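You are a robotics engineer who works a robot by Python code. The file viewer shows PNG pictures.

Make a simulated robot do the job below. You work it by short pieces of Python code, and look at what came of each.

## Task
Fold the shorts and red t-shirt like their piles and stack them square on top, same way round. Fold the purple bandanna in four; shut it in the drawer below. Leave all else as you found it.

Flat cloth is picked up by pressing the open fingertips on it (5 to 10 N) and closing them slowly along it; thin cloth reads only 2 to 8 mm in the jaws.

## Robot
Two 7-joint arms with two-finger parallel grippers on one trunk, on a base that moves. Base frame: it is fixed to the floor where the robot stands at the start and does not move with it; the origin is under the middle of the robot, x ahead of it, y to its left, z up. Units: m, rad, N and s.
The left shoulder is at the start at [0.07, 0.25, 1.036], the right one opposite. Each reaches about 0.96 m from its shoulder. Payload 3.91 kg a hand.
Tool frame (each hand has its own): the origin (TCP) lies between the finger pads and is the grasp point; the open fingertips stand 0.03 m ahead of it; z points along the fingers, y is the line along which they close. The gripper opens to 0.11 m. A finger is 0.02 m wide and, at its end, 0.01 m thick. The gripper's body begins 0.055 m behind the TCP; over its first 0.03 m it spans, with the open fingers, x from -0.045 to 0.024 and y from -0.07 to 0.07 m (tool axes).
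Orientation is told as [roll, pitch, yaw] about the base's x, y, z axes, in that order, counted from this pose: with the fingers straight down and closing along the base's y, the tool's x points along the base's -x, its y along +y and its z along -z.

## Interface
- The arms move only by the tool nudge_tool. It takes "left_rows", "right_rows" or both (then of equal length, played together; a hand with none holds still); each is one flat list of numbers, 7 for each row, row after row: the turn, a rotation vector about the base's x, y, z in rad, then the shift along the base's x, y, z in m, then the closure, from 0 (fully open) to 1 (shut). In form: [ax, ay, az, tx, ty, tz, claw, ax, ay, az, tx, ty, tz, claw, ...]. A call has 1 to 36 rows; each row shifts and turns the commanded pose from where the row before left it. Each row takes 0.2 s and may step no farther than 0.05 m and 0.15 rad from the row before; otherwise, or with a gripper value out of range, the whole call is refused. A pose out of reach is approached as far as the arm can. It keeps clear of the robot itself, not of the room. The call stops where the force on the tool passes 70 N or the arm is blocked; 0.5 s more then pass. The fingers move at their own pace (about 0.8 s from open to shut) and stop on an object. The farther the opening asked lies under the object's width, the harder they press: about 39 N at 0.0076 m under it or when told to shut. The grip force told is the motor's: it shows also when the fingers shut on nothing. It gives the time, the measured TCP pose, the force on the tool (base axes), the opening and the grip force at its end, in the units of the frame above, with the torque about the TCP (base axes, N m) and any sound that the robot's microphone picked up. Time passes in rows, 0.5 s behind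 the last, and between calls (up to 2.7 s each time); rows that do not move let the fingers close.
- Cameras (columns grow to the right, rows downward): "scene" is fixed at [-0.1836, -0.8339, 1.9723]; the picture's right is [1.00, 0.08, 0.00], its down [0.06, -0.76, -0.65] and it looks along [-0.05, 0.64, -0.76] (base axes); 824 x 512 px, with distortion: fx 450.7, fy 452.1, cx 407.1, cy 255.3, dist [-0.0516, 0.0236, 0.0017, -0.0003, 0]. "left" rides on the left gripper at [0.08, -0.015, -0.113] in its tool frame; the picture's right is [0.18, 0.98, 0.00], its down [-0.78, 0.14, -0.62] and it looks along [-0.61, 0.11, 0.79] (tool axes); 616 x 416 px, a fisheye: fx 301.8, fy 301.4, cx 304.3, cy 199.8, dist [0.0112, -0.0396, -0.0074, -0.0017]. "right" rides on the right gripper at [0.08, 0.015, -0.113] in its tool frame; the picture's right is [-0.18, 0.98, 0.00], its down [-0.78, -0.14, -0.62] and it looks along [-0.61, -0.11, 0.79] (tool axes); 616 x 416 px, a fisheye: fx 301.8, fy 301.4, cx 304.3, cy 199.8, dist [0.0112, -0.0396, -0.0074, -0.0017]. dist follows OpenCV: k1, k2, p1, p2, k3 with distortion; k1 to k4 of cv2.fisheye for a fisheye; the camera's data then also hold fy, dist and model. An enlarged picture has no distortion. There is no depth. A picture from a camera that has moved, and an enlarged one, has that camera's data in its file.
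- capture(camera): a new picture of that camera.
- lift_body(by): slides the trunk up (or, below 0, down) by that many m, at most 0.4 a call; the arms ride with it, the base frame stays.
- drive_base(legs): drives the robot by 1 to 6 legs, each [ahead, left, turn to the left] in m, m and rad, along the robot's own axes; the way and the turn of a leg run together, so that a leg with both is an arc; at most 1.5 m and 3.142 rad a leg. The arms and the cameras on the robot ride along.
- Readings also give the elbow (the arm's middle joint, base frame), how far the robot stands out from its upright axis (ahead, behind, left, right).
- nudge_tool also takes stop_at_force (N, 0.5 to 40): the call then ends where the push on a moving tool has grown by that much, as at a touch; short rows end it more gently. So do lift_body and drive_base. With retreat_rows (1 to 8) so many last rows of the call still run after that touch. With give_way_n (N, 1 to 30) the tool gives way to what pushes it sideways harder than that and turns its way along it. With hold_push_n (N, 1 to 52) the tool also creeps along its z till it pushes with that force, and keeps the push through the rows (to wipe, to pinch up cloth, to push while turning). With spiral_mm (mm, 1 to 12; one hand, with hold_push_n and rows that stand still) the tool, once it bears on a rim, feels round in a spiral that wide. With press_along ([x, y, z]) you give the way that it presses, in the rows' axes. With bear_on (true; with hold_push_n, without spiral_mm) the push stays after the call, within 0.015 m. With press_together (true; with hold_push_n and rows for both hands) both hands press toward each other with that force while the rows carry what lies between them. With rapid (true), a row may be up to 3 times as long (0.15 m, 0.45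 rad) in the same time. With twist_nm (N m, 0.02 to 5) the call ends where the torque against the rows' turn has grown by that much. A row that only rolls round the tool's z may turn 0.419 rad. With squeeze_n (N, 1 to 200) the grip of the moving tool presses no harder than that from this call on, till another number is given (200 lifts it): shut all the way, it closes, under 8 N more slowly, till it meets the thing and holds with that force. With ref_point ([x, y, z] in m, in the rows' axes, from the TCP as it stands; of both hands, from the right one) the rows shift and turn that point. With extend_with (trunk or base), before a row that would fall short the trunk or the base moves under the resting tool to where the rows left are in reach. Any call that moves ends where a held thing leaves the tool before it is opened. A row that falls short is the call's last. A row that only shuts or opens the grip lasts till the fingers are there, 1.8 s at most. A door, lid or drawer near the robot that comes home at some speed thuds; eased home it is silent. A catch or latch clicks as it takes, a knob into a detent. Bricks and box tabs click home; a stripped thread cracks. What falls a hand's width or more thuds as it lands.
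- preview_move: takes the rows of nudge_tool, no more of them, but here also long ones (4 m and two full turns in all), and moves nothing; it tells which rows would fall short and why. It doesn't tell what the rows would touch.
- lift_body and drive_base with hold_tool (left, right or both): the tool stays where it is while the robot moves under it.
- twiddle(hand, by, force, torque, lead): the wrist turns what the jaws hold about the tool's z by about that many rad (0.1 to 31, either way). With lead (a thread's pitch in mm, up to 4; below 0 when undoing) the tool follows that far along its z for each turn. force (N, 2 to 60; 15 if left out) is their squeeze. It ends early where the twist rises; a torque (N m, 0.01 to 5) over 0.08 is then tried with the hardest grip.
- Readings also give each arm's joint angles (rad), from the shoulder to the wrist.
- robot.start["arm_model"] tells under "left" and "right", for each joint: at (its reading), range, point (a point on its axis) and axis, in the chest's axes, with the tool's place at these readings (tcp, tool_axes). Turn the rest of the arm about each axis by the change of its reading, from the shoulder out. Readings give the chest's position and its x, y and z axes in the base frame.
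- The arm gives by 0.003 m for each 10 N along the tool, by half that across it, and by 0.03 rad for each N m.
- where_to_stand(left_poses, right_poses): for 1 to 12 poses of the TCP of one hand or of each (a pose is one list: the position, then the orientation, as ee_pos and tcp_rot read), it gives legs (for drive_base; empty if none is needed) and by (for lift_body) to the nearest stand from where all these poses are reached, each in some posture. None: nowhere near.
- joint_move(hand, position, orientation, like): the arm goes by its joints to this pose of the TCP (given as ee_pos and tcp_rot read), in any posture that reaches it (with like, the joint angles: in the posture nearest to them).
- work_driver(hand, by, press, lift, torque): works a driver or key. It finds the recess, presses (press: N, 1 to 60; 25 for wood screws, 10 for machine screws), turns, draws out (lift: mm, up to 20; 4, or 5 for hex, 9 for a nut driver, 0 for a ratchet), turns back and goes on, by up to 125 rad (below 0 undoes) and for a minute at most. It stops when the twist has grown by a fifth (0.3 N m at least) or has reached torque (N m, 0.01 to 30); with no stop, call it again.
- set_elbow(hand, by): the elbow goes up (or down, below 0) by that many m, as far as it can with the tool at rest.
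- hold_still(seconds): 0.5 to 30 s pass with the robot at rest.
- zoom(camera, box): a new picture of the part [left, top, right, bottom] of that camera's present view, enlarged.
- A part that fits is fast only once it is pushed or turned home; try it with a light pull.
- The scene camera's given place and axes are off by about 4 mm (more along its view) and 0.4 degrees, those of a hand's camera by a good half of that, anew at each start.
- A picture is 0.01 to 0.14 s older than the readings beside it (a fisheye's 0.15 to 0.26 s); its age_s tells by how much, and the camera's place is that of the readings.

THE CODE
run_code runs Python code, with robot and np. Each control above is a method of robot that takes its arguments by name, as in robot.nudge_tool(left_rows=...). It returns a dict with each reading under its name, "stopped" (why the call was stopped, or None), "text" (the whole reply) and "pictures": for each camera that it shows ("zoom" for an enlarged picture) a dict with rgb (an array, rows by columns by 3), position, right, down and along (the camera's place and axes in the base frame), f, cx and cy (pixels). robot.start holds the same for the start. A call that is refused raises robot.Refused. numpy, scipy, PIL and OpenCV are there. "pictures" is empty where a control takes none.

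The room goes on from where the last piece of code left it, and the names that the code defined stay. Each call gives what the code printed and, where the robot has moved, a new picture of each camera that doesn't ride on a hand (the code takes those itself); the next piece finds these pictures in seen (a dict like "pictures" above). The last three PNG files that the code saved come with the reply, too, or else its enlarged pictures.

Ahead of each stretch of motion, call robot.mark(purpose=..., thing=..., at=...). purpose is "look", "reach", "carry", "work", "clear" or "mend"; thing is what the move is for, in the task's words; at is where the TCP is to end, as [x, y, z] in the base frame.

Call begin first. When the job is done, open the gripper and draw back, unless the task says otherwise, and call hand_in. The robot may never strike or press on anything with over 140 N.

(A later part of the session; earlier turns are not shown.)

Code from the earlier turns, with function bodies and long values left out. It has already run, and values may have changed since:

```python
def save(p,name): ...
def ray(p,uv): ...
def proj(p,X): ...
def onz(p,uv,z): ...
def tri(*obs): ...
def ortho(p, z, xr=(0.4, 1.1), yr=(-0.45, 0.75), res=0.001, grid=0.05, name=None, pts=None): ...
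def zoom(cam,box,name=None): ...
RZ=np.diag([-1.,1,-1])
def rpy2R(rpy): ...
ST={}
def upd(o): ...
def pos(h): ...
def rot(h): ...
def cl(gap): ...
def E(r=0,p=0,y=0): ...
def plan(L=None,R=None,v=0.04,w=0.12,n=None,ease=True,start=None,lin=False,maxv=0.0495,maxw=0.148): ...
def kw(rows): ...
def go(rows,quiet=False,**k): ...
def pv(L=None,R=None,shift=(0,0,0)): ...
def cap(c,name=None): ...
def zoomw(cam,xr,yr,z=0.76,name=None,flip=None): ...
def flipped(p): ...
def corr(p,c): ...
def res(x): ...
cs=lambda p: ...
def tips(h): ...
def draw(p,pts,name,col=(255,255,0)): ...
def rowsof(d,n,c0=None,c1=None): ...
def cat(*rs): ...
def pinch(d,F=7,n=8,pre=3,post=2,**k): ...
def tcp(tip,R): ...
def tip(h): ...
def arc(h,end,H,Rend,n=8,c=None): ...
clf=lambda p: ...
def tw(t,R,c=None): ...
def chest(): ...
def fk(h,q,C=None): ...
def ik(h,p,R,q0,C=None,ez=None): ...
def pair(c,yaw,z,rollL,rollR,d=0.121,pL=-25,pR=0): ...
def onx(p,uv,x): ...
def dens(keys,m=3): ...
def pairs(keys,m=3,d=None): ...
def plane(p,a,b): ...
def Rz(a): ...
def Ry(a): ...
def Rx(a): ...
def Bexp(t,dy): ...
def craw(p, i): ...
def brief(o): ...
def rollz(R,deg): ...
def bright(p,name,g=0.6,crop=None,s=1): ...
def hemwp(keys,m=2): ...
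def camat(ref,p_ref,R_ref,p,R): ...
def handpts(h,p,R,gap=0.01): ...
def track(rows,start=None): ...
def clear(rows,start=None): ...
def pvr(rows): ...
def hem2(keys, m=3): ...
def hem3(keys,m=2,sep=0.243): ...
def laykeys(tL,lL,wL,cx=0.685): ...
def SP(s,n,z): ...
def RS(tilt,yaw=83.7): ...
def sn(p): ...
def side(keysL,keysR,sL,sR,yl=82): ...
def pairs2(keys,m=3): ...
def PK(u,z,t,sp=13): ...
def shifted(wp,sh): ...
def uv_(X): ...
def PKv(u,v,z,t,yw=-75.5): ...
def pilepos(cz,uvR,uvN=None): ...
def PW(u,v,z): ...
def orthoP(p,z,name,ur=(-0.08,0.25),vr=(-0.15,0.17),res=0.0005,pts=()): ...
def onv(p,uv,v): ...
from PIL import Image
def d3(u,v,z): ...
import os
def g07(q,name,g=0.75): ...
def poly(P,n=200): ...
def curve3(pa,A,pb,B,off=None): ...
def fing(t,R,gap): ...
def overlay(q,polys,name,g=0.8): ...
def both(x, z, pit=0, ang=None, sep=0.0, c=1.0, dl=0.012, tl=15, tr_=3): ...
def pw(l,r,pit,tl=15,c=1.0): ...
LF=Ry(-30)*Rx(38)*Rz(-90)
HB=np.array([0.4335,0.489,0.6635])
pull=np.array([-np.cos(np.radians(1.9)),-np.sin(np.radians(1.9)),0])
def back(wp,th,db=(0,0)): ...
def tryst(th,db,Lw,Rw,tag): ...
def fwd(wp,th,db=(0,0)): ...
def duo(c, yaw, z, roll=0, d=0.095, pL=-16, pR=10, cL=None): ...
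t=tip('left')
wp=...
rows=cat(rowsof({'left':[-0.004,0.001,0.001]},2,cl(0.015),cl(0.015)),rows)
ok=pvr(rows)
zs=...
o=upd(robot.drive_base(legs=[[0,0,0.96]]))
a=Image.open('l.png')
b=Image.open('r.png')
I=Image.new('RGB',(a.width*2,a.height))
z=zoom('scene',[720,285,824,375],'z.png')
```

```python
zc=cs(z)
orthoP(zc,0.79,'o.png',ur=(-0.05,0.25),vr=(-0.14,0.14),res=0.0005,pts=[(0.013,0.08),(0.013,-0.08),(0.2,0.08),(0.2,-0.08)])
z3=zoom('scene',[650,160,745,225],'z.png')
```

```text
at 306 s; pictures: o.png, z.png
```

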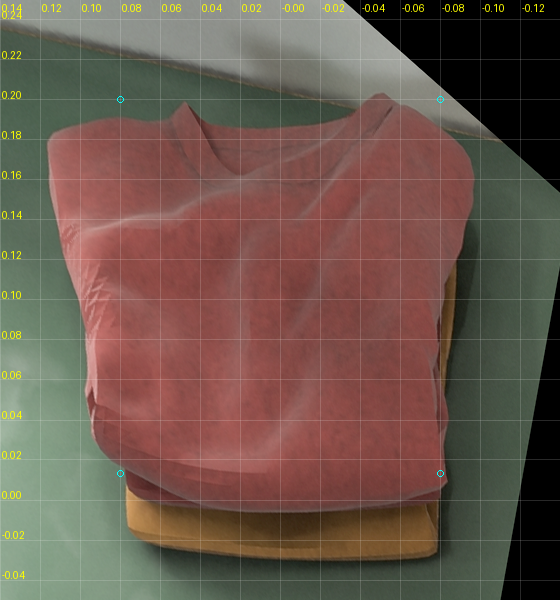

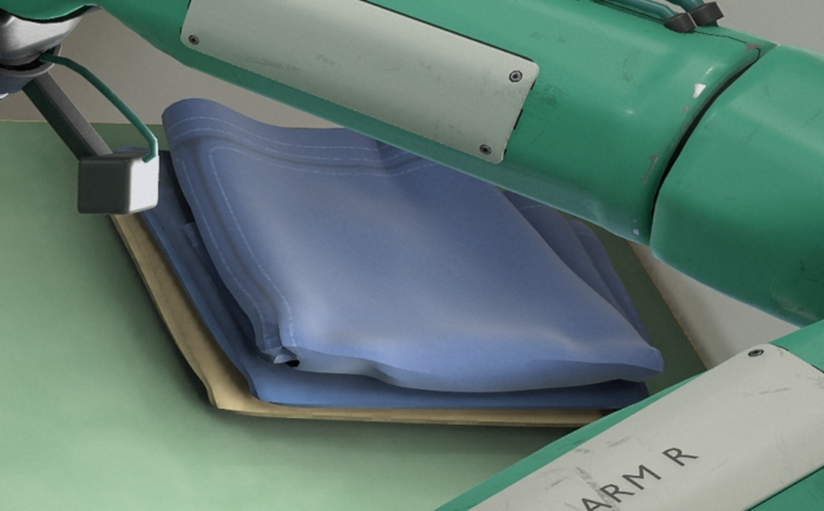

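```python
LHd=Rz(1.9)*Ry(-58)*Rz(-90); fh=LHd.apply([0,0,-1.])
rows=plan(L=[tw(np.array([0.25,0.52,0.76]),Rz(20)*Ry(-45)*Rz(-90),cl(0.035)),tw(HB-0.05*fh,LHd,cl(0.035))],v=0.04,w=0.13)
ok=pvr(rows)
if ok:
    robot.mark(purpose='reach',thing='drawer handle',at=list(tcp(HB+0.015*fh,LHd)))
    o=go(rows)
    pl=cap('left','l.png')
    qh=zoomw('left',(0.41,0.48),(0.40,0.58),0.663); g07(qh,'a.png',0.8)
    qhr=zoomw('right',(0.36,0.48),(0.41,0.57),0.663); g07(qhr,'b.png',0.8)
```

```text
12 rows: every row is in reach
left panel min 0.596 at row 12 (last 0.596); body over table 1.000
t 309.2 stop=None
 L p=[0.365, 0.4874, 0.7057] rpy=[58.3, -0.1, -88.1] F=[0.6, -0.2, -0.8] gap=0.0337 gf=0.2 elb=[-0.13, 0.59, 0.94] q=[1.25, 0.85, -1.85, 2.07, 0.14, -0.43, -0.42]
 R p=[0.4475, 0.4258, 0.9293] rpy=[1.7, -19.7, 139.6] F=[-0.6, 0.2, -0.3] gap=0.0339 gf=0.1 elb=[0.7, 0.08, 1.18] q=[2.03, 0.51, -1.92, 1.87, 2.04, -1.02, -0.29]
 left joints allow a turn about the tool's z of: [3.665, -5.411] | stops so far: 2, the hardest at 82 N
at 309 s; pictures: scene, l.png, a.png, b.png
```

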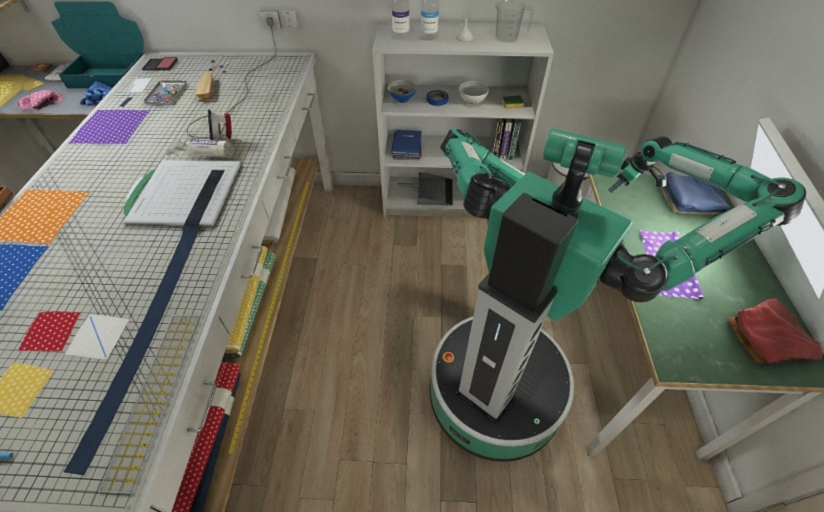

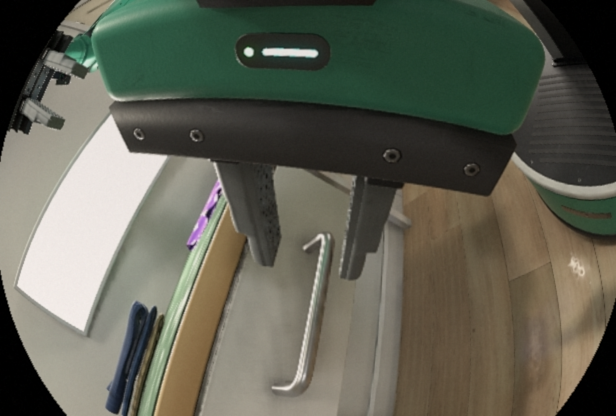

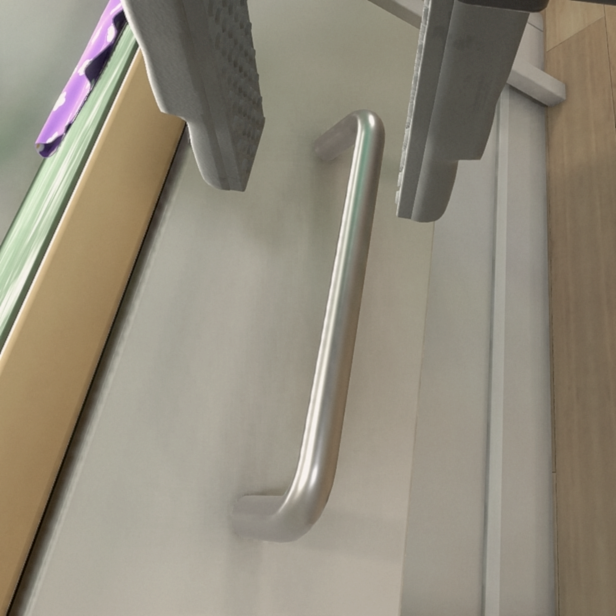

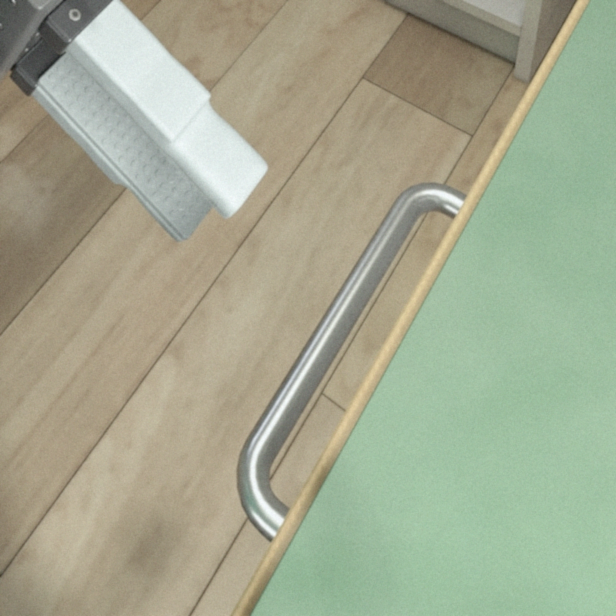

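```python
X=curve3(qhr,[(258,462),(300,385),(335,328),(370,268),(405,212)],qh,[(370,128),(368,150),(357,225),(345,300),(333,380),(315,480),(305,510)],0)
def onplane(q,uv,p0,n):
    d=ray(q,uv); return q['position']+d*(((np.array(p0)-q['position'])@n)/(d@n))[:,None]
zb=X[:,2].mean(); print(zb)
legs=onz(qh,[(318,150),(238,515)],zb); print(legs)
nrm=-pull
print('front edges',onplane(qh,[(140,265),(20,570),(432,240),(402,610),(495,300),(547,300),(140,30),(5,350)],legs.mean(0),nrm).round(3))
```

```text
(258, 462) [369. 140.] [0.4372 0.443  0.6571] -0.0001
(300, 385) [360. 205.] [0.4351 0.4688 0.6569] 0.0
(335, 328) [350. 271.] [0.4343 0.4908 0.6566] 0.0001
(370, 268) [337. 356.] [0.433  0.5157 0.6563] 0.0
(405, 212) [319. 459.] [0.4324 0.5416 0.6563] 0.0001
0.65664
[[0.47898254 0.43026488 0.65664   ]
 [0.47246538 0.55597425 0.65664   ]]
front edges [[0.476 0.499 0.708]
 [0.473 0.578 0.71 ]
 [0.477 0.446 0.597]
 [0.473 0.569 0.595]
 [0.477 0.46  0.562]
 [0.477 0.449 0.533]
 [0.478 0.418 0.739]
 [0.474 0.533 0.735]]
at 309 s; pictures: none, as the robot has not moved
```

```python
HB=np.array([0.4343,0.492,0.6566])
rows=plan(L=[tw(HB-0.02*fh,LHd,cl(0.034)),tw(HB+0.019*fh,LHd,cl(0.034))],v=0.018)
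rows=cat(rows,rowsof({'left':[0,0,0]},3,cl(0.034),1.0),rowsof({'left':[0,0,0]},2,1.0,1.0))
o=go(rows,squeeze_n=200)
if not o['stopped'] and 0.005<ST['left_finger_gap']<0.016:
    robot.mark(purpose='work',thing='drawer',at=list(pos('left')+0.28*pull))
    pD0=pos('left').copy()
    o=go(rowsof({'left':0.03*pull},6),stop_at_force=38,give_way_n=8); print(o['text'][-400:])
pl=cap('left','l.png')
```

```text
t 312.2 stop=None
 L p=[0.4256, 0.4918, 0.6618] rpy=[57.6, -0.3, -87.9] F=[-0.5, 0.1, -0.8] gap=0.0097 gf=39.2 elb=[-0.06, 0.59, 0.91] q=[1.18, 0.68, -1.83, 1.87, 0.13, -0.41, -0.41]
 R p=[0.4476, 0.4259, 0.9293] rpy=[1.8, -19.7, 139.6] F=[-0.7, 0.3, -0.4] gap=0.0339 gf=0.1 elb=[0.7, 0.08, 1.18] q=[2.03, 0.51, -1.92, 1.87, 2.04, -1.02, -0.29]
 left_mean force: [-0.1, -0.2, -1.0] | right_mean force: [-0.66, 0.29, -0.38] | left joints allow a turn about the tool's z of: [3.84, -5.411] | stops so far: 2, the hardest at 82 N
t 313.8 stop=None
 L p=[0.4014, 0.4907, 0.662] rpy=[57.7, -0.3, -87.8] F=[14.2, 2.3, -0.7] gap=0.0097 gf=39.5 elb=[-0.09, 0.59, 0.9] q=[1.16, 0.74, -1.82, 1.92, 0.1, -0.41, -0.41]
 R p=[0.4485, 0.4257, 0.9292] rpy=[1.8, -19.7, 139.6] F=[-0.7, 0.2, -0.6] gap=0.0339 gf=0.1 elb=[0.7, 0.08, 1.18] q=[2.03, 0.51, -1.92, 1.87, 2.04, -1.02, -0.28]
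 left joints allow a turn about the tool's z of: [3.84, -5.411] | stops so far: 2, the hardest at 82 N
.284]
right_elbow: [0.6969, 0.081, 1.185]
left joints allow a turn about the tool's z of: [3.84, -5.411]
trunk travel left (down, up): [-0.468, 0.472]
robot x, y, heading: [0.1222, 0.0089, 0.952]
stands out: [0.59, 0.29, 0.58, 0.51]
chest position: [0.1221, 0.0118, 1.0328]
chest axes: [[0.5802, 0.8144, -0.0053], [-0.8144, 0.5803, 0.0004], [0.0034, 0.0041, 1.0]]
stops so far: 2, the hardest at 82 N
at 314 s; pictures: scene, l.png
```

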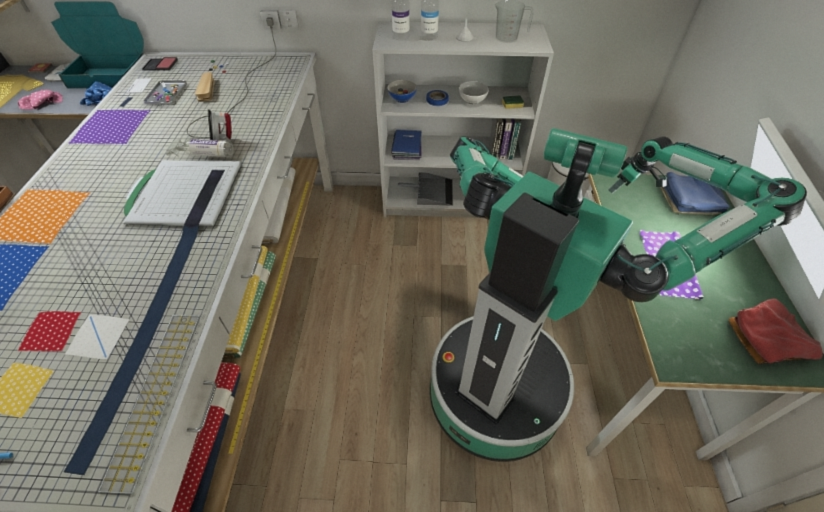

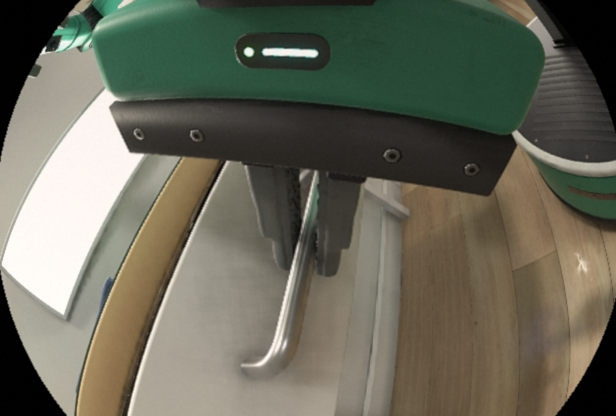

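```python
rows=plan(L=[(pos('left')+0.175*pull,None,1.0)],v=0.016)
o=go(rows,give_way_n=8)
if not o['stopped']:
    o=go(rowsof({'left':0.09*pull},18),stop_at_force=12,give_way_n=8)
print('opened',(pos('left')-pD0)@pull)
pl=cap('left','l.png'); pr=cap('right','r.png')
```

```text
t 316.9 stop=None
 L p=[0.2264, 0.4853, 0.6626] rpy=[58.0, -0.3, -88.0] F=[15.4, 1.6, -0.8] gap=0.0097 gf=38.9 elb=[-0.26, 0.53, 0.93] q=[0.96, 1.19, -1.75, 2.18, -0.12, -0.25, -0.42]
 R p=[0.4482, 0.426, 0.929] rpy=[1.8, -19.7, 139.5] F=[-0.6, 0.2, -0.6] gap=0.0339 gf=0.0 elb=[0.7, 0.08, 1.18] q=[2.03, 0.51, -1.92, 1.87, 2.04, -1.02, -0.29]
 left joints allow a turn about the tool's z of: [3.491, -5.585] | stops so far: 2, the hardest at 82 N
t 319.8 stop=stopped in row 12 (left hand): the force on the tool changed by as much as was asked; the commanded pose now lies on the row's line, as far along as the tool got
 L p=[0.175, 0.4833, 0.6629] rpy=[58.1, -0.5, -87.8] F=[4.3, -0.6, -0.9] gap=0.0097 gf=39.0 elb=[-0.31, 0.5, 0.95] q=[0.82, 1.32, -1.65, 2.21, -0.23, -0.16, -0.38]
 R p=[0.4462, 0.4265, 0.9293] rpy=[1.7, -19.6, 139.6] F=[-0.6, 0.1, -0.6] gap=0.0339 gf=0.0 elb=[0.7, 0.08, 1.18] q=[2.03, 0.51, -1.92, 1.87, 2.04, -1.02, -0.29]
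 left joints allow a turn about the tool's z of: [3.665, -5.585] | stops so far: 2, the hardest at 82 N | stopped in row 12 (left hand): the force on the tool changed by as much as was asked; the commanded pose now lies on the row's line, as far along as the tool got
opened 0.2507440431313068
at 320 s; pictures: scene, l.png, r.png
```

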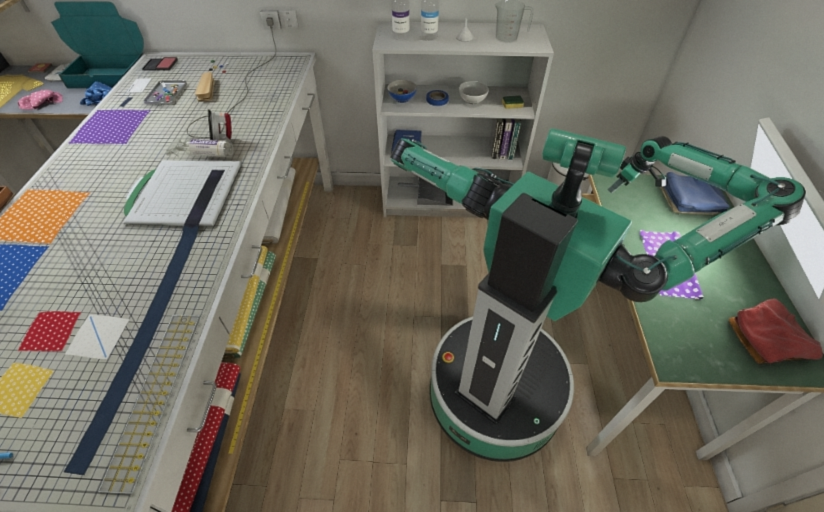

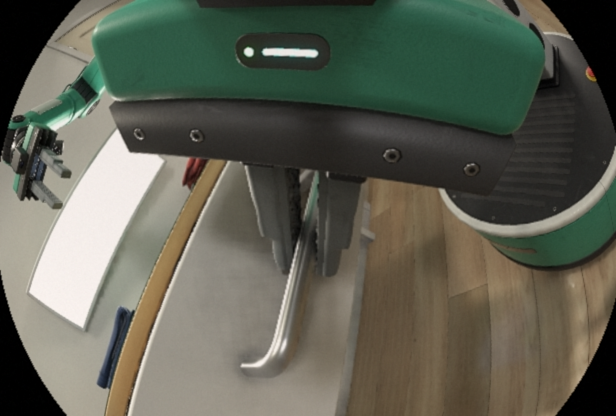

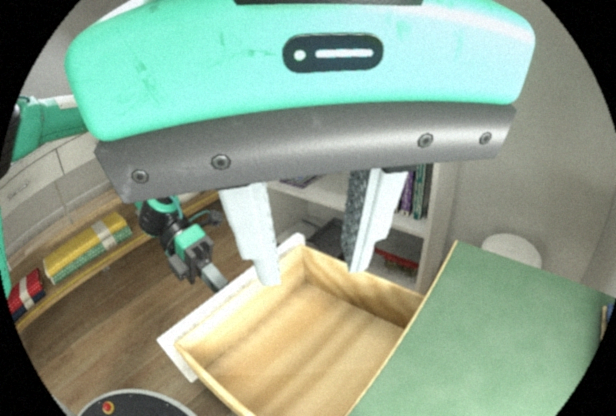

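```python
qd=flipped(zoom('right',[170,0,470,200])); g07(qd,'a.png',1.1)
print(qd['position'])
```

```text
[0.5252 0.345  1.0095]
at 320 s; pictures: a.png
```

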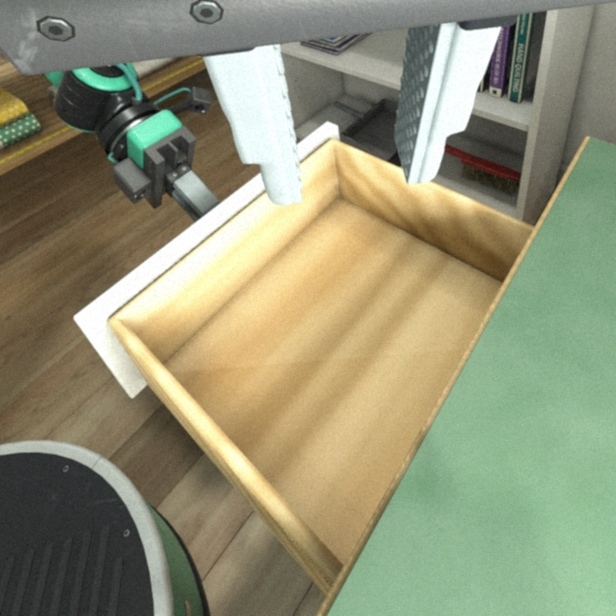

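```python
pf=np.array([0.4757,0.492,0])+0.2507*pull
print('plate outer top corners',onplane(qd,[(75,317),(329,122)],pf,nrm).round(3))
for th in (0.016,0.018,0.02):
    print(th,'plate inner corners',onplane(qd,[(133,397),(339,128),(108,320),(333,137)],pf+th*nrm,nrm).round(3).tolist())
for th in (0.026,0.03,0.034):
    print(th,'box inner',onplane(qd,[(121,321),(335,143),(340,197),(163,362)],pf+th*nrm,nrm).round(3).tolist())
print('table edge',onz(qd,[(587,139),(500,290),(322,612)],0.74).round(3))
print('side rims',onz(qd,[(530,233),(343,566),(325,594)],0.69).round(3))
```

```text
plate outer top corners [[0.23  0.343 0.714]
 [0.22  0.626 0.711]]
0.016 plate inner corners [[0.246, 0.344, 0.615], [0.236, 0.625, 0.711], [0.245, 0.358, 0.707], [0.237, 0.614, 0.705]]
0.018 plate inner corners [[0.248, 0.344, 0.618], [0.239, 0.623, 0.713], [0.247, 0.358, 0.709], [0.239, 0.612, 0.708]]
0.02 plate inner corners [[0.25, 0.344, 0.621], [0.241, 0.621, 0.715], [0.249, 0.358, 0.711], [0.241, 0.61, 0.71]]
0.026 box inner [[0.255, 0.364, 0.708], [0.247, 0.606, 0.707], [0.247, 0.603, 0.63], [0.255, 0.373, 0.635]]
0.03 box inner [[0.259, 0.363, 0.712], [0.251, 0.602, 0.712], [0.251, 0.599, 0.636], [0.259, 0.372, 0.641]]
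0.034 box inner [[0.263, 0.363, 0.717], [0.255, 0.598, 0.716], [0.255, 0.595, 0.641], [0.263, 0.372, 0.647]]
table edge [[0.461 0.709 0.74 ]
 [0.466 0.527 0.74 ]
 [0.472 0.353 0.74 ]]
side rims [[0.451 0.625 0.69 ]
 [0.46  0.373 0.69 ]
 [0.46  0.36  0.69 ]]
at 320 s; pictures: none, as the robot has not moved
```

```python
tH=tip('left').copy(); RHd=rot('left')
def duo(c,yaw,z,roll=0,d=0.095,pL=-8,pR=8,cL=None):
    u=np.array([np.cos(np.radians(yaw)),np.sin(np.radians(yaw))])
    return (tw(np.r_[np.array(c)-u*d/2,z],Rz(yaw)*Rx(roll)*Ry(pL),cL), tw(np.r_[np.array(c)+u*d/2,z],Rz(yaw)*Rx(roll)*Ry(pR)*Rz(180),cL))
CB=(0.6525,0.238)
Pn=duo(CB,0,0.785,cL=cl(0.036))
Lw=[tw(tH-0.04*fh,RHd,cl(0.036)),tw(np.array([0.20,0.46,0.78]),Rz(15)*Ry(-42)*Rz(-90),None),tw(np.array([0.42,0.34,0.84]),Rz(50)*Ry(-20)*Rz(-90),None),tw(np.array([0.575,0.25,0.82]),Rz(-8)*Ry(-12),None),Pn[0]]
Rw=[(pos('right'),rot('right'),None),tw(np.array([0.50,0.39,0.89]),Rz(150)*Ry(-16),None),tw(np.array([0.63,0.29,0.85]),Rz(168)*Ry(-12),cl(0.036)),tw(np.array([0.70,0.24,0.81]),Rz(179)*Ry(-9),None),Pn[1]]
rows=plan(L=Lw,R=Rw,v=0.038,w=0.13)
op={'left':rowsof({'left':[0,0,0]},3,cl(0.036),cl(0.036))['left'],'right':rowsof({'right':[0,0,0]},3)['right']}
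rows['left'][:,6]=cl(0.036); rows=cat(op,rows)
ok=pvr(rows)
def handsep(rows):
    T=track(rows,None); out=[]
    for a,b in zip(T['left'],T['right']):
        Pa,ra=handpts('left',*a); Pb,rb=handpts('right',*b)
        out.append((np.linalg.norm(Pa[:,None]-Pb[None],axis=2)-ra[:,None]-rb[None]).min())
    print('hand sep min %.3f at %d, last %.3f'%(min(out),np.argmin(out)+1,out[-1]))
handsep(rows)
```

```text
23 rows: left hand would fall short: row 8, 9, 10, 11, 12, 13, 14, 15 (row 8: joint 4 at its end (1 is at the shoulder); short by 0.035 m and 0.105 rad; another posture of the arm reaches the last pose; with extend_with the robot looks for a place from which the rows are in reach)
left panel min 0.236 at row 23 (last 0.236); body over table 0.122
right panel min 0.077 at row 20 (last 0.091); body over table 0.122
hand sep min -0.014 at 23, last -0.014
at 320 s; pictures: scene
```

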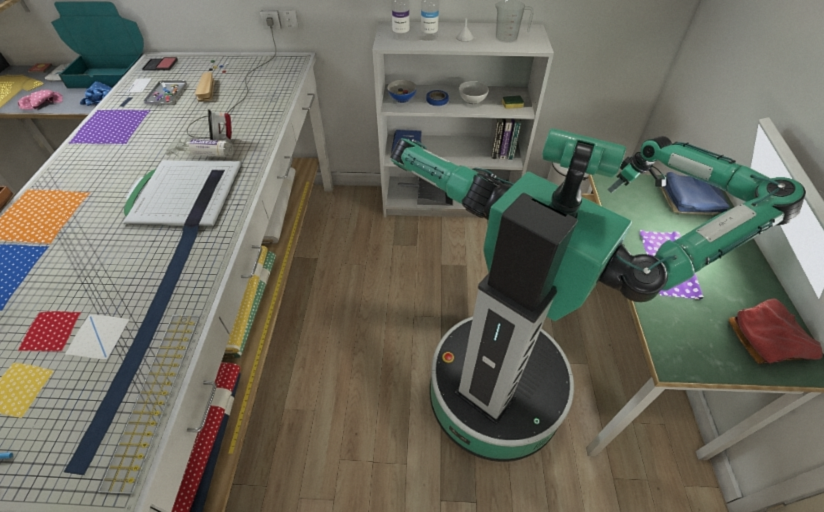

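```python
def duo(c,yaw,z,roll=0,d=0.095,pL=-12,pR=11,cL=None):
    u=np.array([np.cos(np.radians(yaw)),np.sin(np.radians(yaw))])
    return (tw(np.r_[np.array(c)-u*d/2,z],Rz(yaw)*Rx(roll)*Ry(pL),cL), tw(np.r_[np.array(c)+u*d/2,z],Rz(yaw)*Rx(roll)*Ry(pR)*Rz(180),cL))
Pn=duo(CB,0,0.785,cL=cl(0.036))
Lw=[tw(tH-0.04*fh,RHd,cl(0.036)),tw(np.array([0.21,0.53,0.78]),Rz(10)*Ry(-32)*Rz(-90),None),tw(np.array([0.44,0.42,0.83]),Rz(45)*Ry(-8)*Rz(-90),None),tw(np.array([0.575,0.27,0.82]),Rz(-10)*Ry(-12),None),Pn[0]]
Rw=[(pos('right'),rot('right'),None),tw(np.array([0.52,0.38,0.89]),Rz(152)*Ry(-16),None),tw(np.array([0.65,0.28,0.85]),Rz(170)*Ry(-12),cl(0.036)),tw(np.array([0.70,0.24,0.81]),Rz(179)*Ry(-11),None),Pn[1]]
rows=plan(L=Lw,R=Rw,v=0.038,w=0.13)
rows['left'][:,6]=cl(0.036); rows=cat(op,rows)
ok=pvr(rows); handsep(rows)
```

```text
24 rows: every row is in reach
left panel min 0.251 at row 24 (last 0.251); body over table 0.119
right panel min 0.070 at row 21 (last 0.081); body over table 0.120
hand sep min 0.013 at 24, last 0.013
at 320 s; pictures: scene
```

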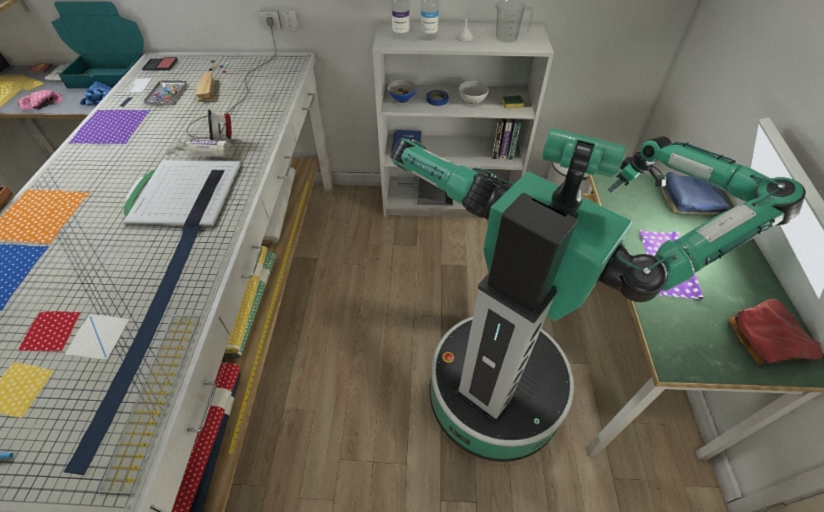

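```python
robot.mark(purpose='reach',thing='purple bandanna',at=[0.6525,0.238,0.772])
o=go(rows)
ql=cap('left'); qr=cap('right')
ortho(ql,0.743,xr=(0.54,0.76),yr=(0.06,0.42),res=0.0006,grid=0.02,name='a.png',pts=[(0.605,0.238),(0.70,0.238)])
ortho(qr,0.743,xr=(0.54,0.76),yr=(0.06,0.42),res=0.0006,grid=0.02,name='b.png',pts=[(0.605,0.238),(0.70,0.238)])
a=Image.open('a.png'); b=Image.open('b.png'); I=Image.new('RGB',(a.width,a.height*2)); I.paste(a,(0,0)); I.paste(b,(0,a.height)); I.save('lr.png'); os.remove('a.png'); os.remove('b.png')
```

```text
t 326.2 stop=None
 L p=[0.5998, 0.237, 0.8138] rpy=[-0.2, -12.1, -0.4] F=[0.5, -0.2, -0.6] gap=0.0356 gf=0.0 elb=[0.27, 0.45, 1.1] q=[1.74, -0.24, -1.82, 1.46, 1.63, -1.14, 0.74]
 R p=[0.7072, 0.2376, 0.8145] rpy=[-0.2, -11.1, 179.8] F=[-0.4, -0.1, -0.2] gap=0.0367 gf=0.0 elb=[0.76, -0.13, 1.09] q=[1.88, 1.1, -2.05, 1.86, 1.85, -1.32, -1.51]
 left joints allow a turn about the tool's z of: [3.665, -2.269] | right joints allow a turn about the tool's z of: [4.538, -1.396] | stops so far: 2, the hardest at 82 N
at 326 s; pictures: scene, lr.png
```

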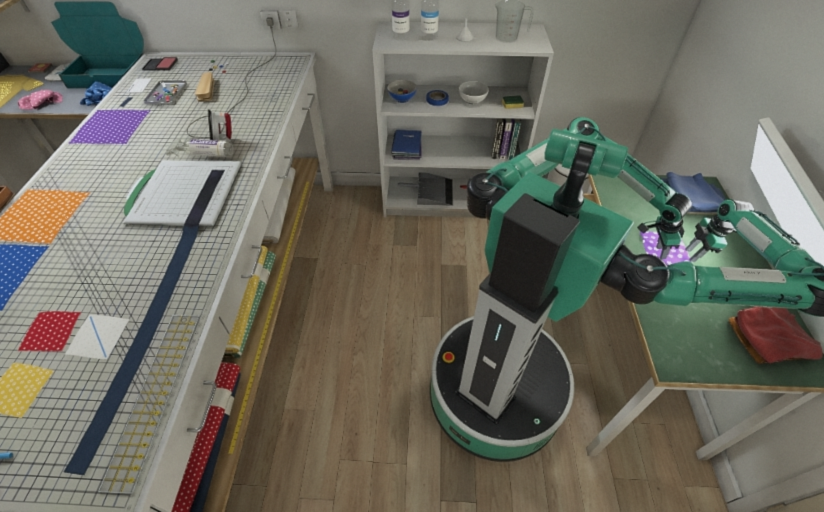

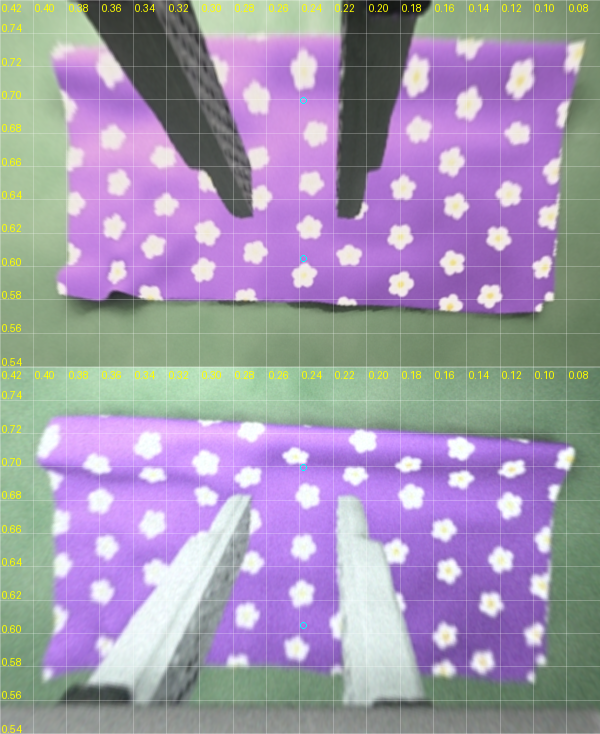

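```python
Lp=tw(np.array([0.606,0.2335,0.749]),Ry(-12),cl(0.036)); Rp=tw(np.array([0.698,0.238,0.751]),Ry(11)*Rz(180),cl(0.036))
rows=plan(L=[Lp],R=[Rp],v=0.012); handsep(rows)
o=go(rows,quiet=True)
o=pinch({'left':[0,0,0],'right':[0,0,0]},F=7,n=8,pre=5,post=3,squeeze_n=30)
print(tip('left'),tip('right'))
ql=flipped(zoom('left',[170,30,450,260])); g07(ql,'a.png',0.9)
qr=flipped(zoom('right',[170,30,450,260])); g07(qr,'b.png',0.9)
```

```text
hand sep min 0.010 at 5, last 0.010
t 332.9 stop=None
 L p=[0.6022, 0.2344, 0.7706] rpy=[0.1, -11.9, 0.2] F=[-0.6, -0.4, 9.6] gap=0.0018 gf=36.0 elb=[0.28, 0.44, 1.07] q=[1.69, -0.27, -1.88, 1.42, 1.58, -1.1, 0.76]
 R p=[0.7013, 0.2385, 0.7721] rpy=[-0.1, -11.1, -179.8] F=[-0.4, 0.6, 4.6] gap=0.0022 gf=38.9 elb=[0.76, -0.11, 1.08] q=[1.82, 1.07, -2.09, 1.86, 1.81, -1.24, -1.51]
 left_mean force: [0.26, -0.53, 5.96] | right_mean force: [-0.25, 0.2, 5.97] | left joints allow a turn about the tool's z of: [3.665, -2.269] | right joints allow a turn about the tool's z of: [4.538, -1.396] | stops so far: 2, the hardest at 82 N
[0.60839493 0.23445478 0.74124664] [0.69554571 0.23853933 0.74265706]
at 333 s; pictures: scene, a.png, b.png
```

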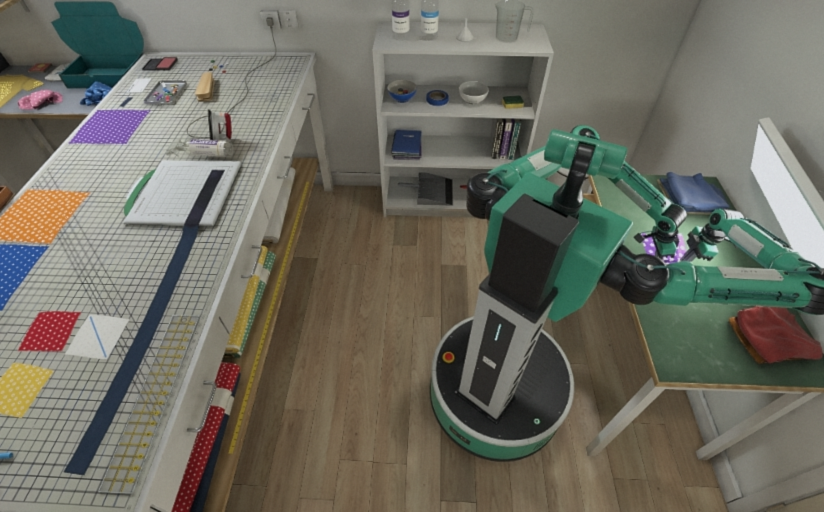

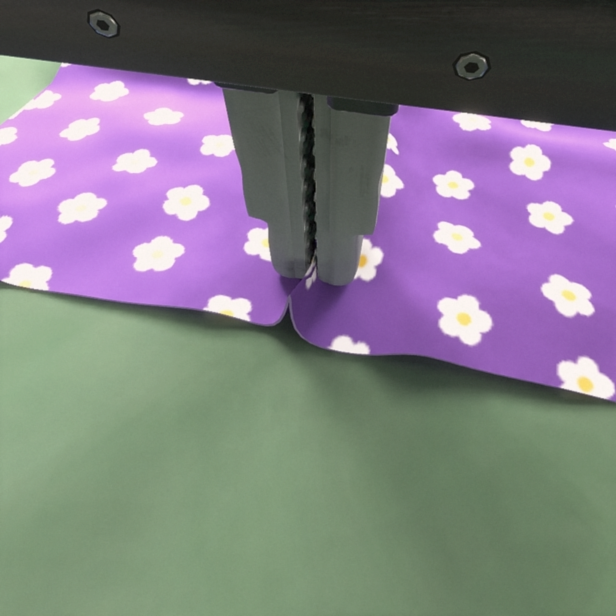

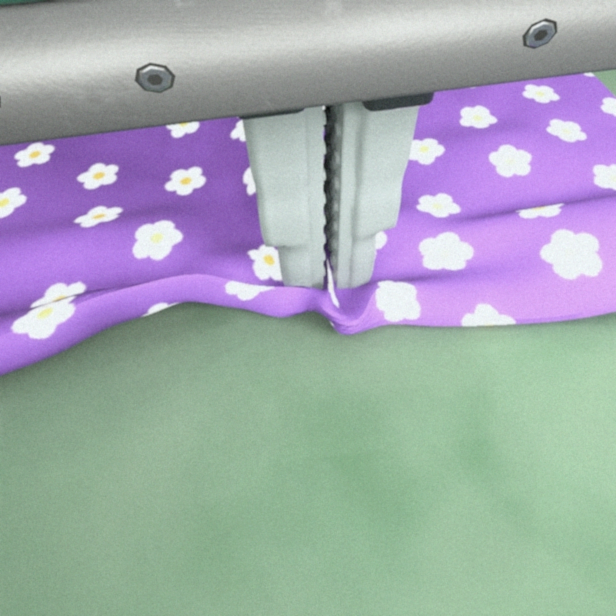

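```python
robot.mark(purpose='work',thing='purple bandanna',at=[0.6525,0.236,0.95])
tl=tip('left'); tr=tip('right')
rows=plan(L=[tw(tl+[0,0,0.042],Ry(-12),1.0)],R=[tw(tr+[0,0,0.042],Ry(11)*Rz(180),1.0)],v=0.012)
o=go(rows)
ql=flipped(zoom('left',[170,0,450,240])); g07(ql,'a.png',0.8)
qr=flipped(zoom('right',[170,0,450,240])); g07(qr,'b.png',0.9)
z=zoom('scene',[625,215,725,295],'z.png')
```

```text
t 334.6 stop=None
 L p=[0.6023, 0.2346, 0.8088] rpy=[0.1, -11.8, 0.1] F=[0.6, -0.2, -0.8] gap=0.0018 gf=35.7 elb=[0.27, 0.45, 1.09] q=[1.73, -0.26, -1.82, 1.44, 1.62, -1.15, 0.75]
 R p=[0.7015, 0.2378, 0.8107] rpy=[0.1, -11.2, -179.9] F=[-0.2, -0.1, -0.3] gap=0.0022 gf=38.7 elb=[0.76, -0.12, 1.08] q=[1.87, 1.09, -2.04, 1.87, 1.84, -1.32, -1.5]
 left joints allow a turn about the tool's z of: [3.665, -2.269] | right joints allow a turn about the tool's z of: [4.538, -1.396] | stops so far: 2, the hardest at 82 N
at 335 s; pictures: scene, a.png, b.png, z.png
```

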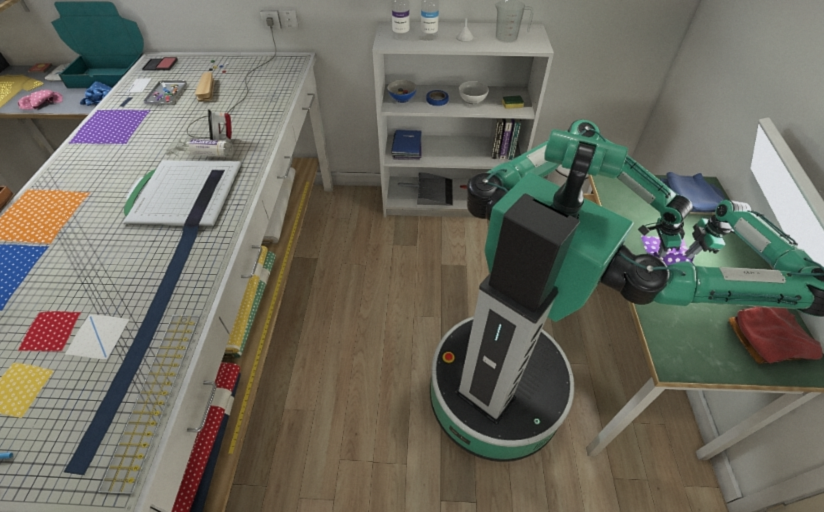

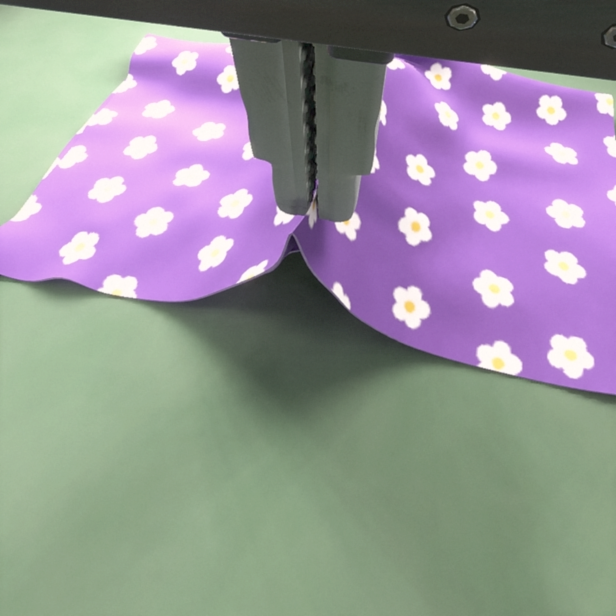

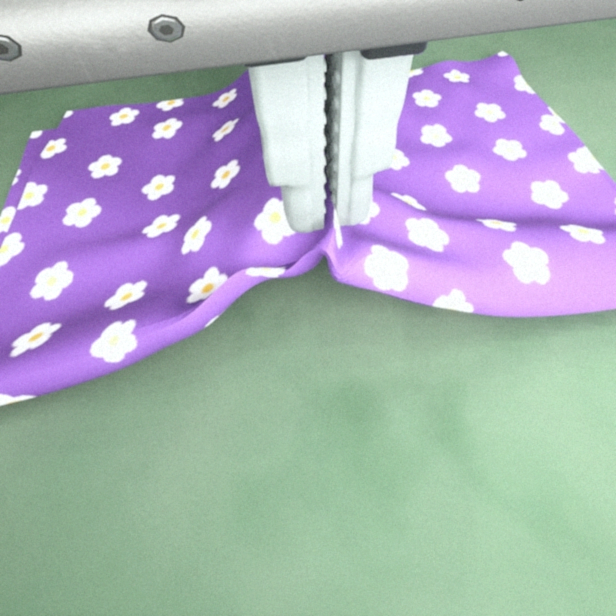

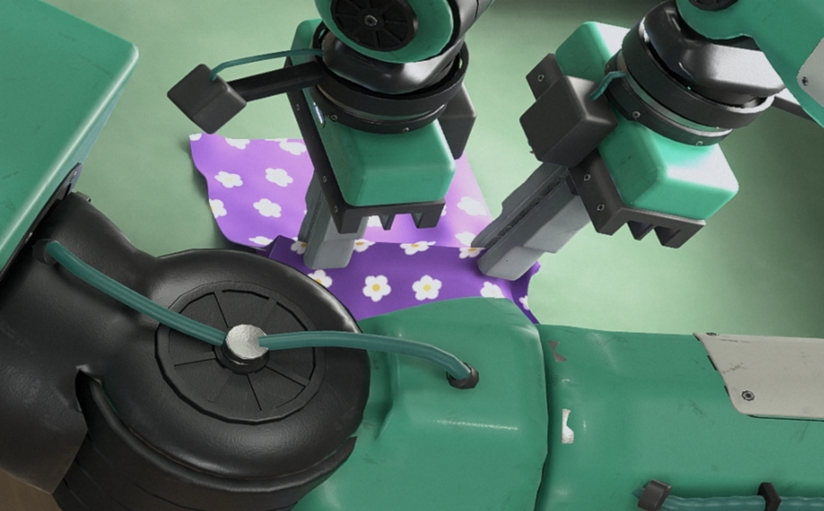

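```python
tl=tip('left'); tr=tip('right'); dv=tr-tl; d0=np.linalg.norm(dv[:2]); y0=np.degrees(np.arctan2(dv[1],dv[0])); c0=((tl+tr)/2)[:2]; print(d0,y0,c0,dv)
def duo2(c,yaw,z,roll=0,cL=1.0):
    # rigid pair as gripped: positions turn with yaw from their present line
    a=np.radians(yaw+y0); u=np.array([np.cos(a),np.sin(a)])
    return (tw(np.r_[np.array(c)-u*d0/2,z],Rz(yaw)*Rx(roll)*Ry(-12),cL), tw(np.r_[np.array(c)+u*d0/2,z+0.001],Rz(yaw)*Rx(roll)*Ry(11)*Rz(180),cL))
YD=-88.1-y0
K=[(c0[0],c0[1],0,0.85),(c0[0]-0.005,c0[1]+0.005,-3,0.905),(0.60,0.30,-25,0.925),(0.52,0.40,-56,0.925),(0.45,0.47,-82,0.915),(0.425,0.488,YD,0.88),(0.425,0.488,YD,0.79)]
S=[duo2((k[0],k[1]),k[2],k[3]) for k in dens(K,3)]
rows=plan(L=[s[0] for s in S],R=[s[1] for s in S],v=0.024,w=0.09)
ok=pvr(rows); handsep(rows)
```

```text
0.08727590935338453 2.024104708832782 [0.65204704 0.23618356] [0.08722145 0.00308258 0.00184015]
29 rows: every row is in reach
left panel min 0.230 at row 5 (last 0.401); body over table 0.123
right panel min 0.056 at row 5 (last 0.387); body over table 0.125
hand sep min 0.005 at 20, last 0.005
at 335 s; pictures: scene
```

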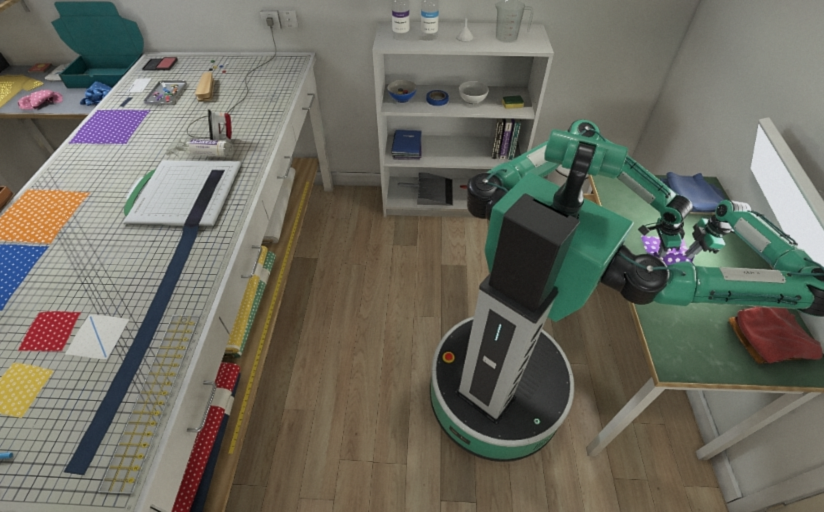

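```python
K=K[:-2]+[(0.425,0.488,YD,0.885),(0.422,0.488,YD,0.84)]
S=[duo2((k[0],k[1]),k[2],k[3]) for k in dens(K,3)]
rows=plan(L=[s[0] for s in S],R=[s[1] for s in S],v=0.024,w=0.09)
robot.mark(purpose='carry',thing='purple bandanna',at=[0.305,0.486,0.68])
o=go(rows)
ql=flipped(zoom('left',[170,0,450,240])); g07(ql,'a.png',0.8)
qr=flipped(zoom('right',[170,0,450,240])); g07(qr,'b.png',0.8)
z=zoom('scene',[570,150,680,240],'z.png')
```

```text
t 341.2 stop=None
 L p=[0.4191, 0.538, 0.8694] rpy=[0.1, -12.2, -90.3] F=[0.7, -0.2, -0.4] gap=0.0018 gf=36.1 elb=[0.05, 0.6, 1.05] q=[1.61, 0.44, -1.57, 1.51, 1.82, -1.57, -1.45]
 R p=[0.4229, 0.4391, 0.8704] rpy=[0.3, -10.7, 89.6] F=[-0.1, -0.1, -0.7] gap=0.0022 gf=38.3 elb=[0.63, 0.14, 1.22] q=[2.11, 0.27, -2.11, 1.89, 1.84, -0.96, 0.84]
 left joints allow a turn about the tool's z of: [1.571, -4.887] | right joints allow a turn about the tool's z of: [2.618, -3.84] | stops so far: 2, the hardest at 82 N
at 342 s; pictures: scene, a.png, b.png, z.png
```

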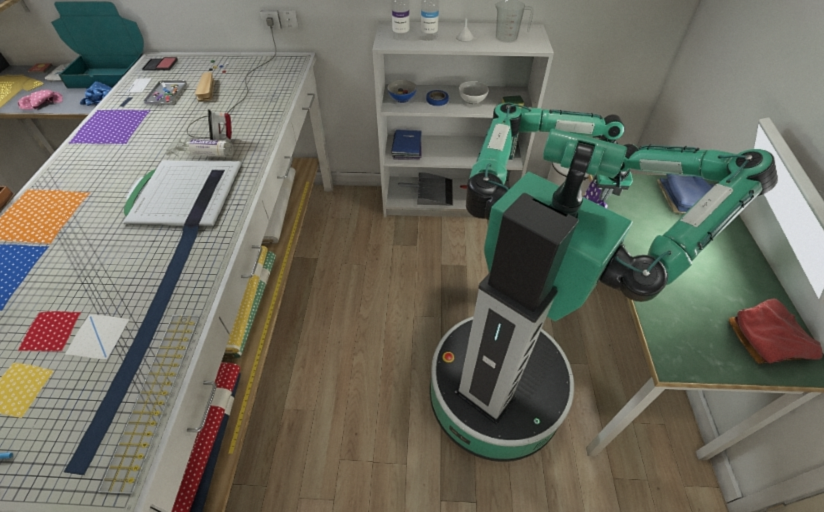

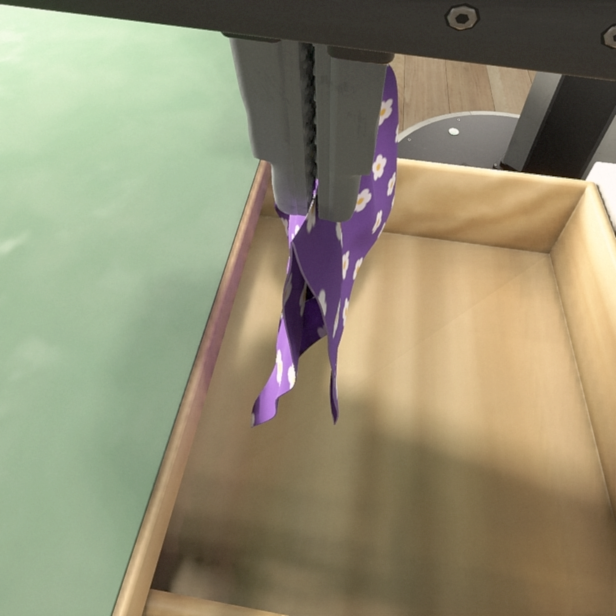

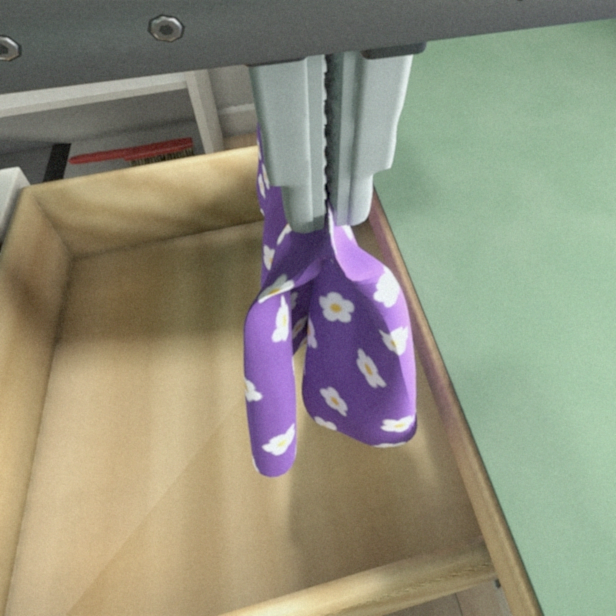

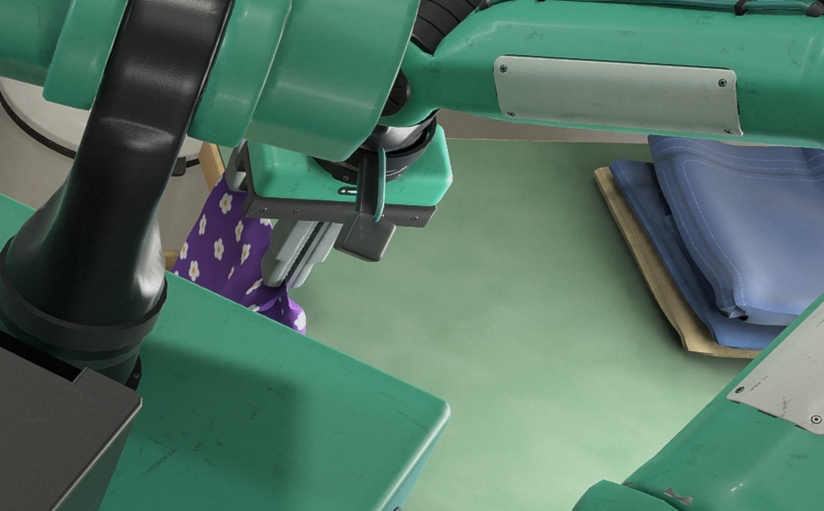

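```python
print('rim front-right',tri((ql,(590,183)),(qd,(121,321))))
print('rim front-left',tri((qr,(30,190)),(qd,(335,143))),'floor front-left',tri((qr,(73,258)),(qd,(340,197))))
for zf in(0.62,0.628): print(zf,onz(ql,[(550,252),(390,232)],zf).round(3).tolist(),onz(qr,[(73,258),(255,222)],zf).round(3).tolist())
print('plate top',onz(ql,[(603,163),(588,178)],0.712).round(3).tolist(),onz(qr,[(18,168),(28,183)],0.712).round(3).tolist())
print('side rims',onz(ql,[(150,591),(330,615)],0.70).round(3).tolist(),onz(qr,[(480,540),(240,612)],0.70).round(3).tolist())
print('table edge',onz(ql,[(262,160),(112,612)],0.74).round(3).tolist(),onz(qr,[(378,200),(555,612)],0.74).round(3).tolist())
print('corners',onz(ql,[(253,425),(335,422)],0.705).round(3).tolist(),onz(qr,[(275,475),(410,442),(318,422)],0.705).round(3).tolist())
```

```text
rim front-right (array([0.2501, 0.3636, 0.7044]), [0.0015, 0.0015])
rim front-left (array([0.2238, 0.6283, 0.6826]), [0.0008, 0.0008]) floor front-left (array([0.2286, 0.6197, 0.6045]), [0.0003, 0.0003])
0.62 [[0.249, 0.361, 0.62], [0.382, 0.367, 0.62]] [[0.236, 0.607, 0.62], [0.386, 0.612, 0.62]]
0.628 [[0.253, 0.368, 0.628], [0.382, 0.373, 0.628]] [[0.24, 0.601, 0.628], [0.386, 0.606, 0.628]]
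plate top [[0.239, 0.347, 0.712], [0.253, 0.366, 0.712]] [[0.228, 0.623, 0.712], [0.239, 0.607, 0.712]]
side rims [[0.466, 0.619, 0.7], [0.398, 0.614, 0.7]] [[0.469, 0.369, 0.7], [0.37, 0.366, 0.7]]
table edge [[0.473, 0.422, 0.74], [0.467, 0.629, 0.74]] [[0.464, 0.519, 0.74], [0.475, 0.344, 0.74]]
corners [[0.443, 0.558, 0.705], [0.406, 0.55, 0.705]] [[0.389, 0.406, 0.705], [0.451, 0.407, 0.705], [0.411, 0.423, 0.705]]
at 342 s; pictures: none, as the robot has not moved
```

```python
K=[(0.428,0.491,YD,0.80,0),(0.428,0.491,YD,0.768,0),(0.410,0.4905,YD,0.745,3),(0.365,0.489,YD,0.712,6),(0.322,0.4875,YD,0.677,6),(0.300,0.487,YD,0.656,5)]
S=[duo2((k[0],k[1]),k[2],k[3],k[4]) for k in K]
rows=plan(L=[s[0] for s in S],R=[s[1] for s in S],v=0.014,w=0.09)
ok=pvr(rows); handsep(rows)
def drawclear(rows):
    boxes=[((0.218,0.340,0.59),(0.252,0.63,0.714)),((0.24,0.352,0.6),(0.48,0.369,0.706)),((0.24,0.608,0.6),(0.48,0.625,0.706)),((0.463,-0.2,0.705),(1.0,0.72,0.741)),((0.24,0.35,0.59),(0.48,0.625,0.622))]
    for h,T in track(rows,None).items():
        best=np.full(len(boxes),9.)
        for p,R,g in T:
            P,r=handpts(h,p,R,g); r=np.where(r==0.004,0.0,r)
            # add points along the body's lower edges
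            A=R.as_matrix()@RZ; E_=np.array([[x,y,-0.055] for x in(-0.045,0.024) for y in np.linspace(-0.07,0.07,15)])
            P=np.vstack([P,p+E_@A.T]); r=np.r_[r,np.zeros(len(E_))]
            for i,(lo,hi) in enumerate(boxes):
                d=np.linalg.norm(np.maximum(np.maximum(np.array(lo)-P,P-np.array(hi)),0),axis=1)-r; best[i]=min(best[i],d.min())
        print(h,'front %.3f right %.3f left %.3f table %.3f floor %.3f'%tuple(best))
drawclear(rows)
```

```text
20 rows: every row is in reach
left panel min 0.395 at row 3 (last 0.578); body over table 0.065
right panel min 0.380 at row 2 (last 0.564); body over table 0.066
hand sep min 0.005 at 1, last 0.005
left front 0.014 right 0.141 left 0.043 table 0.030 floor 0.027
right front 0.015 right 0.043 left 0.142 table 0.029 floor 0.028
at 342 s; pictures: scene
```

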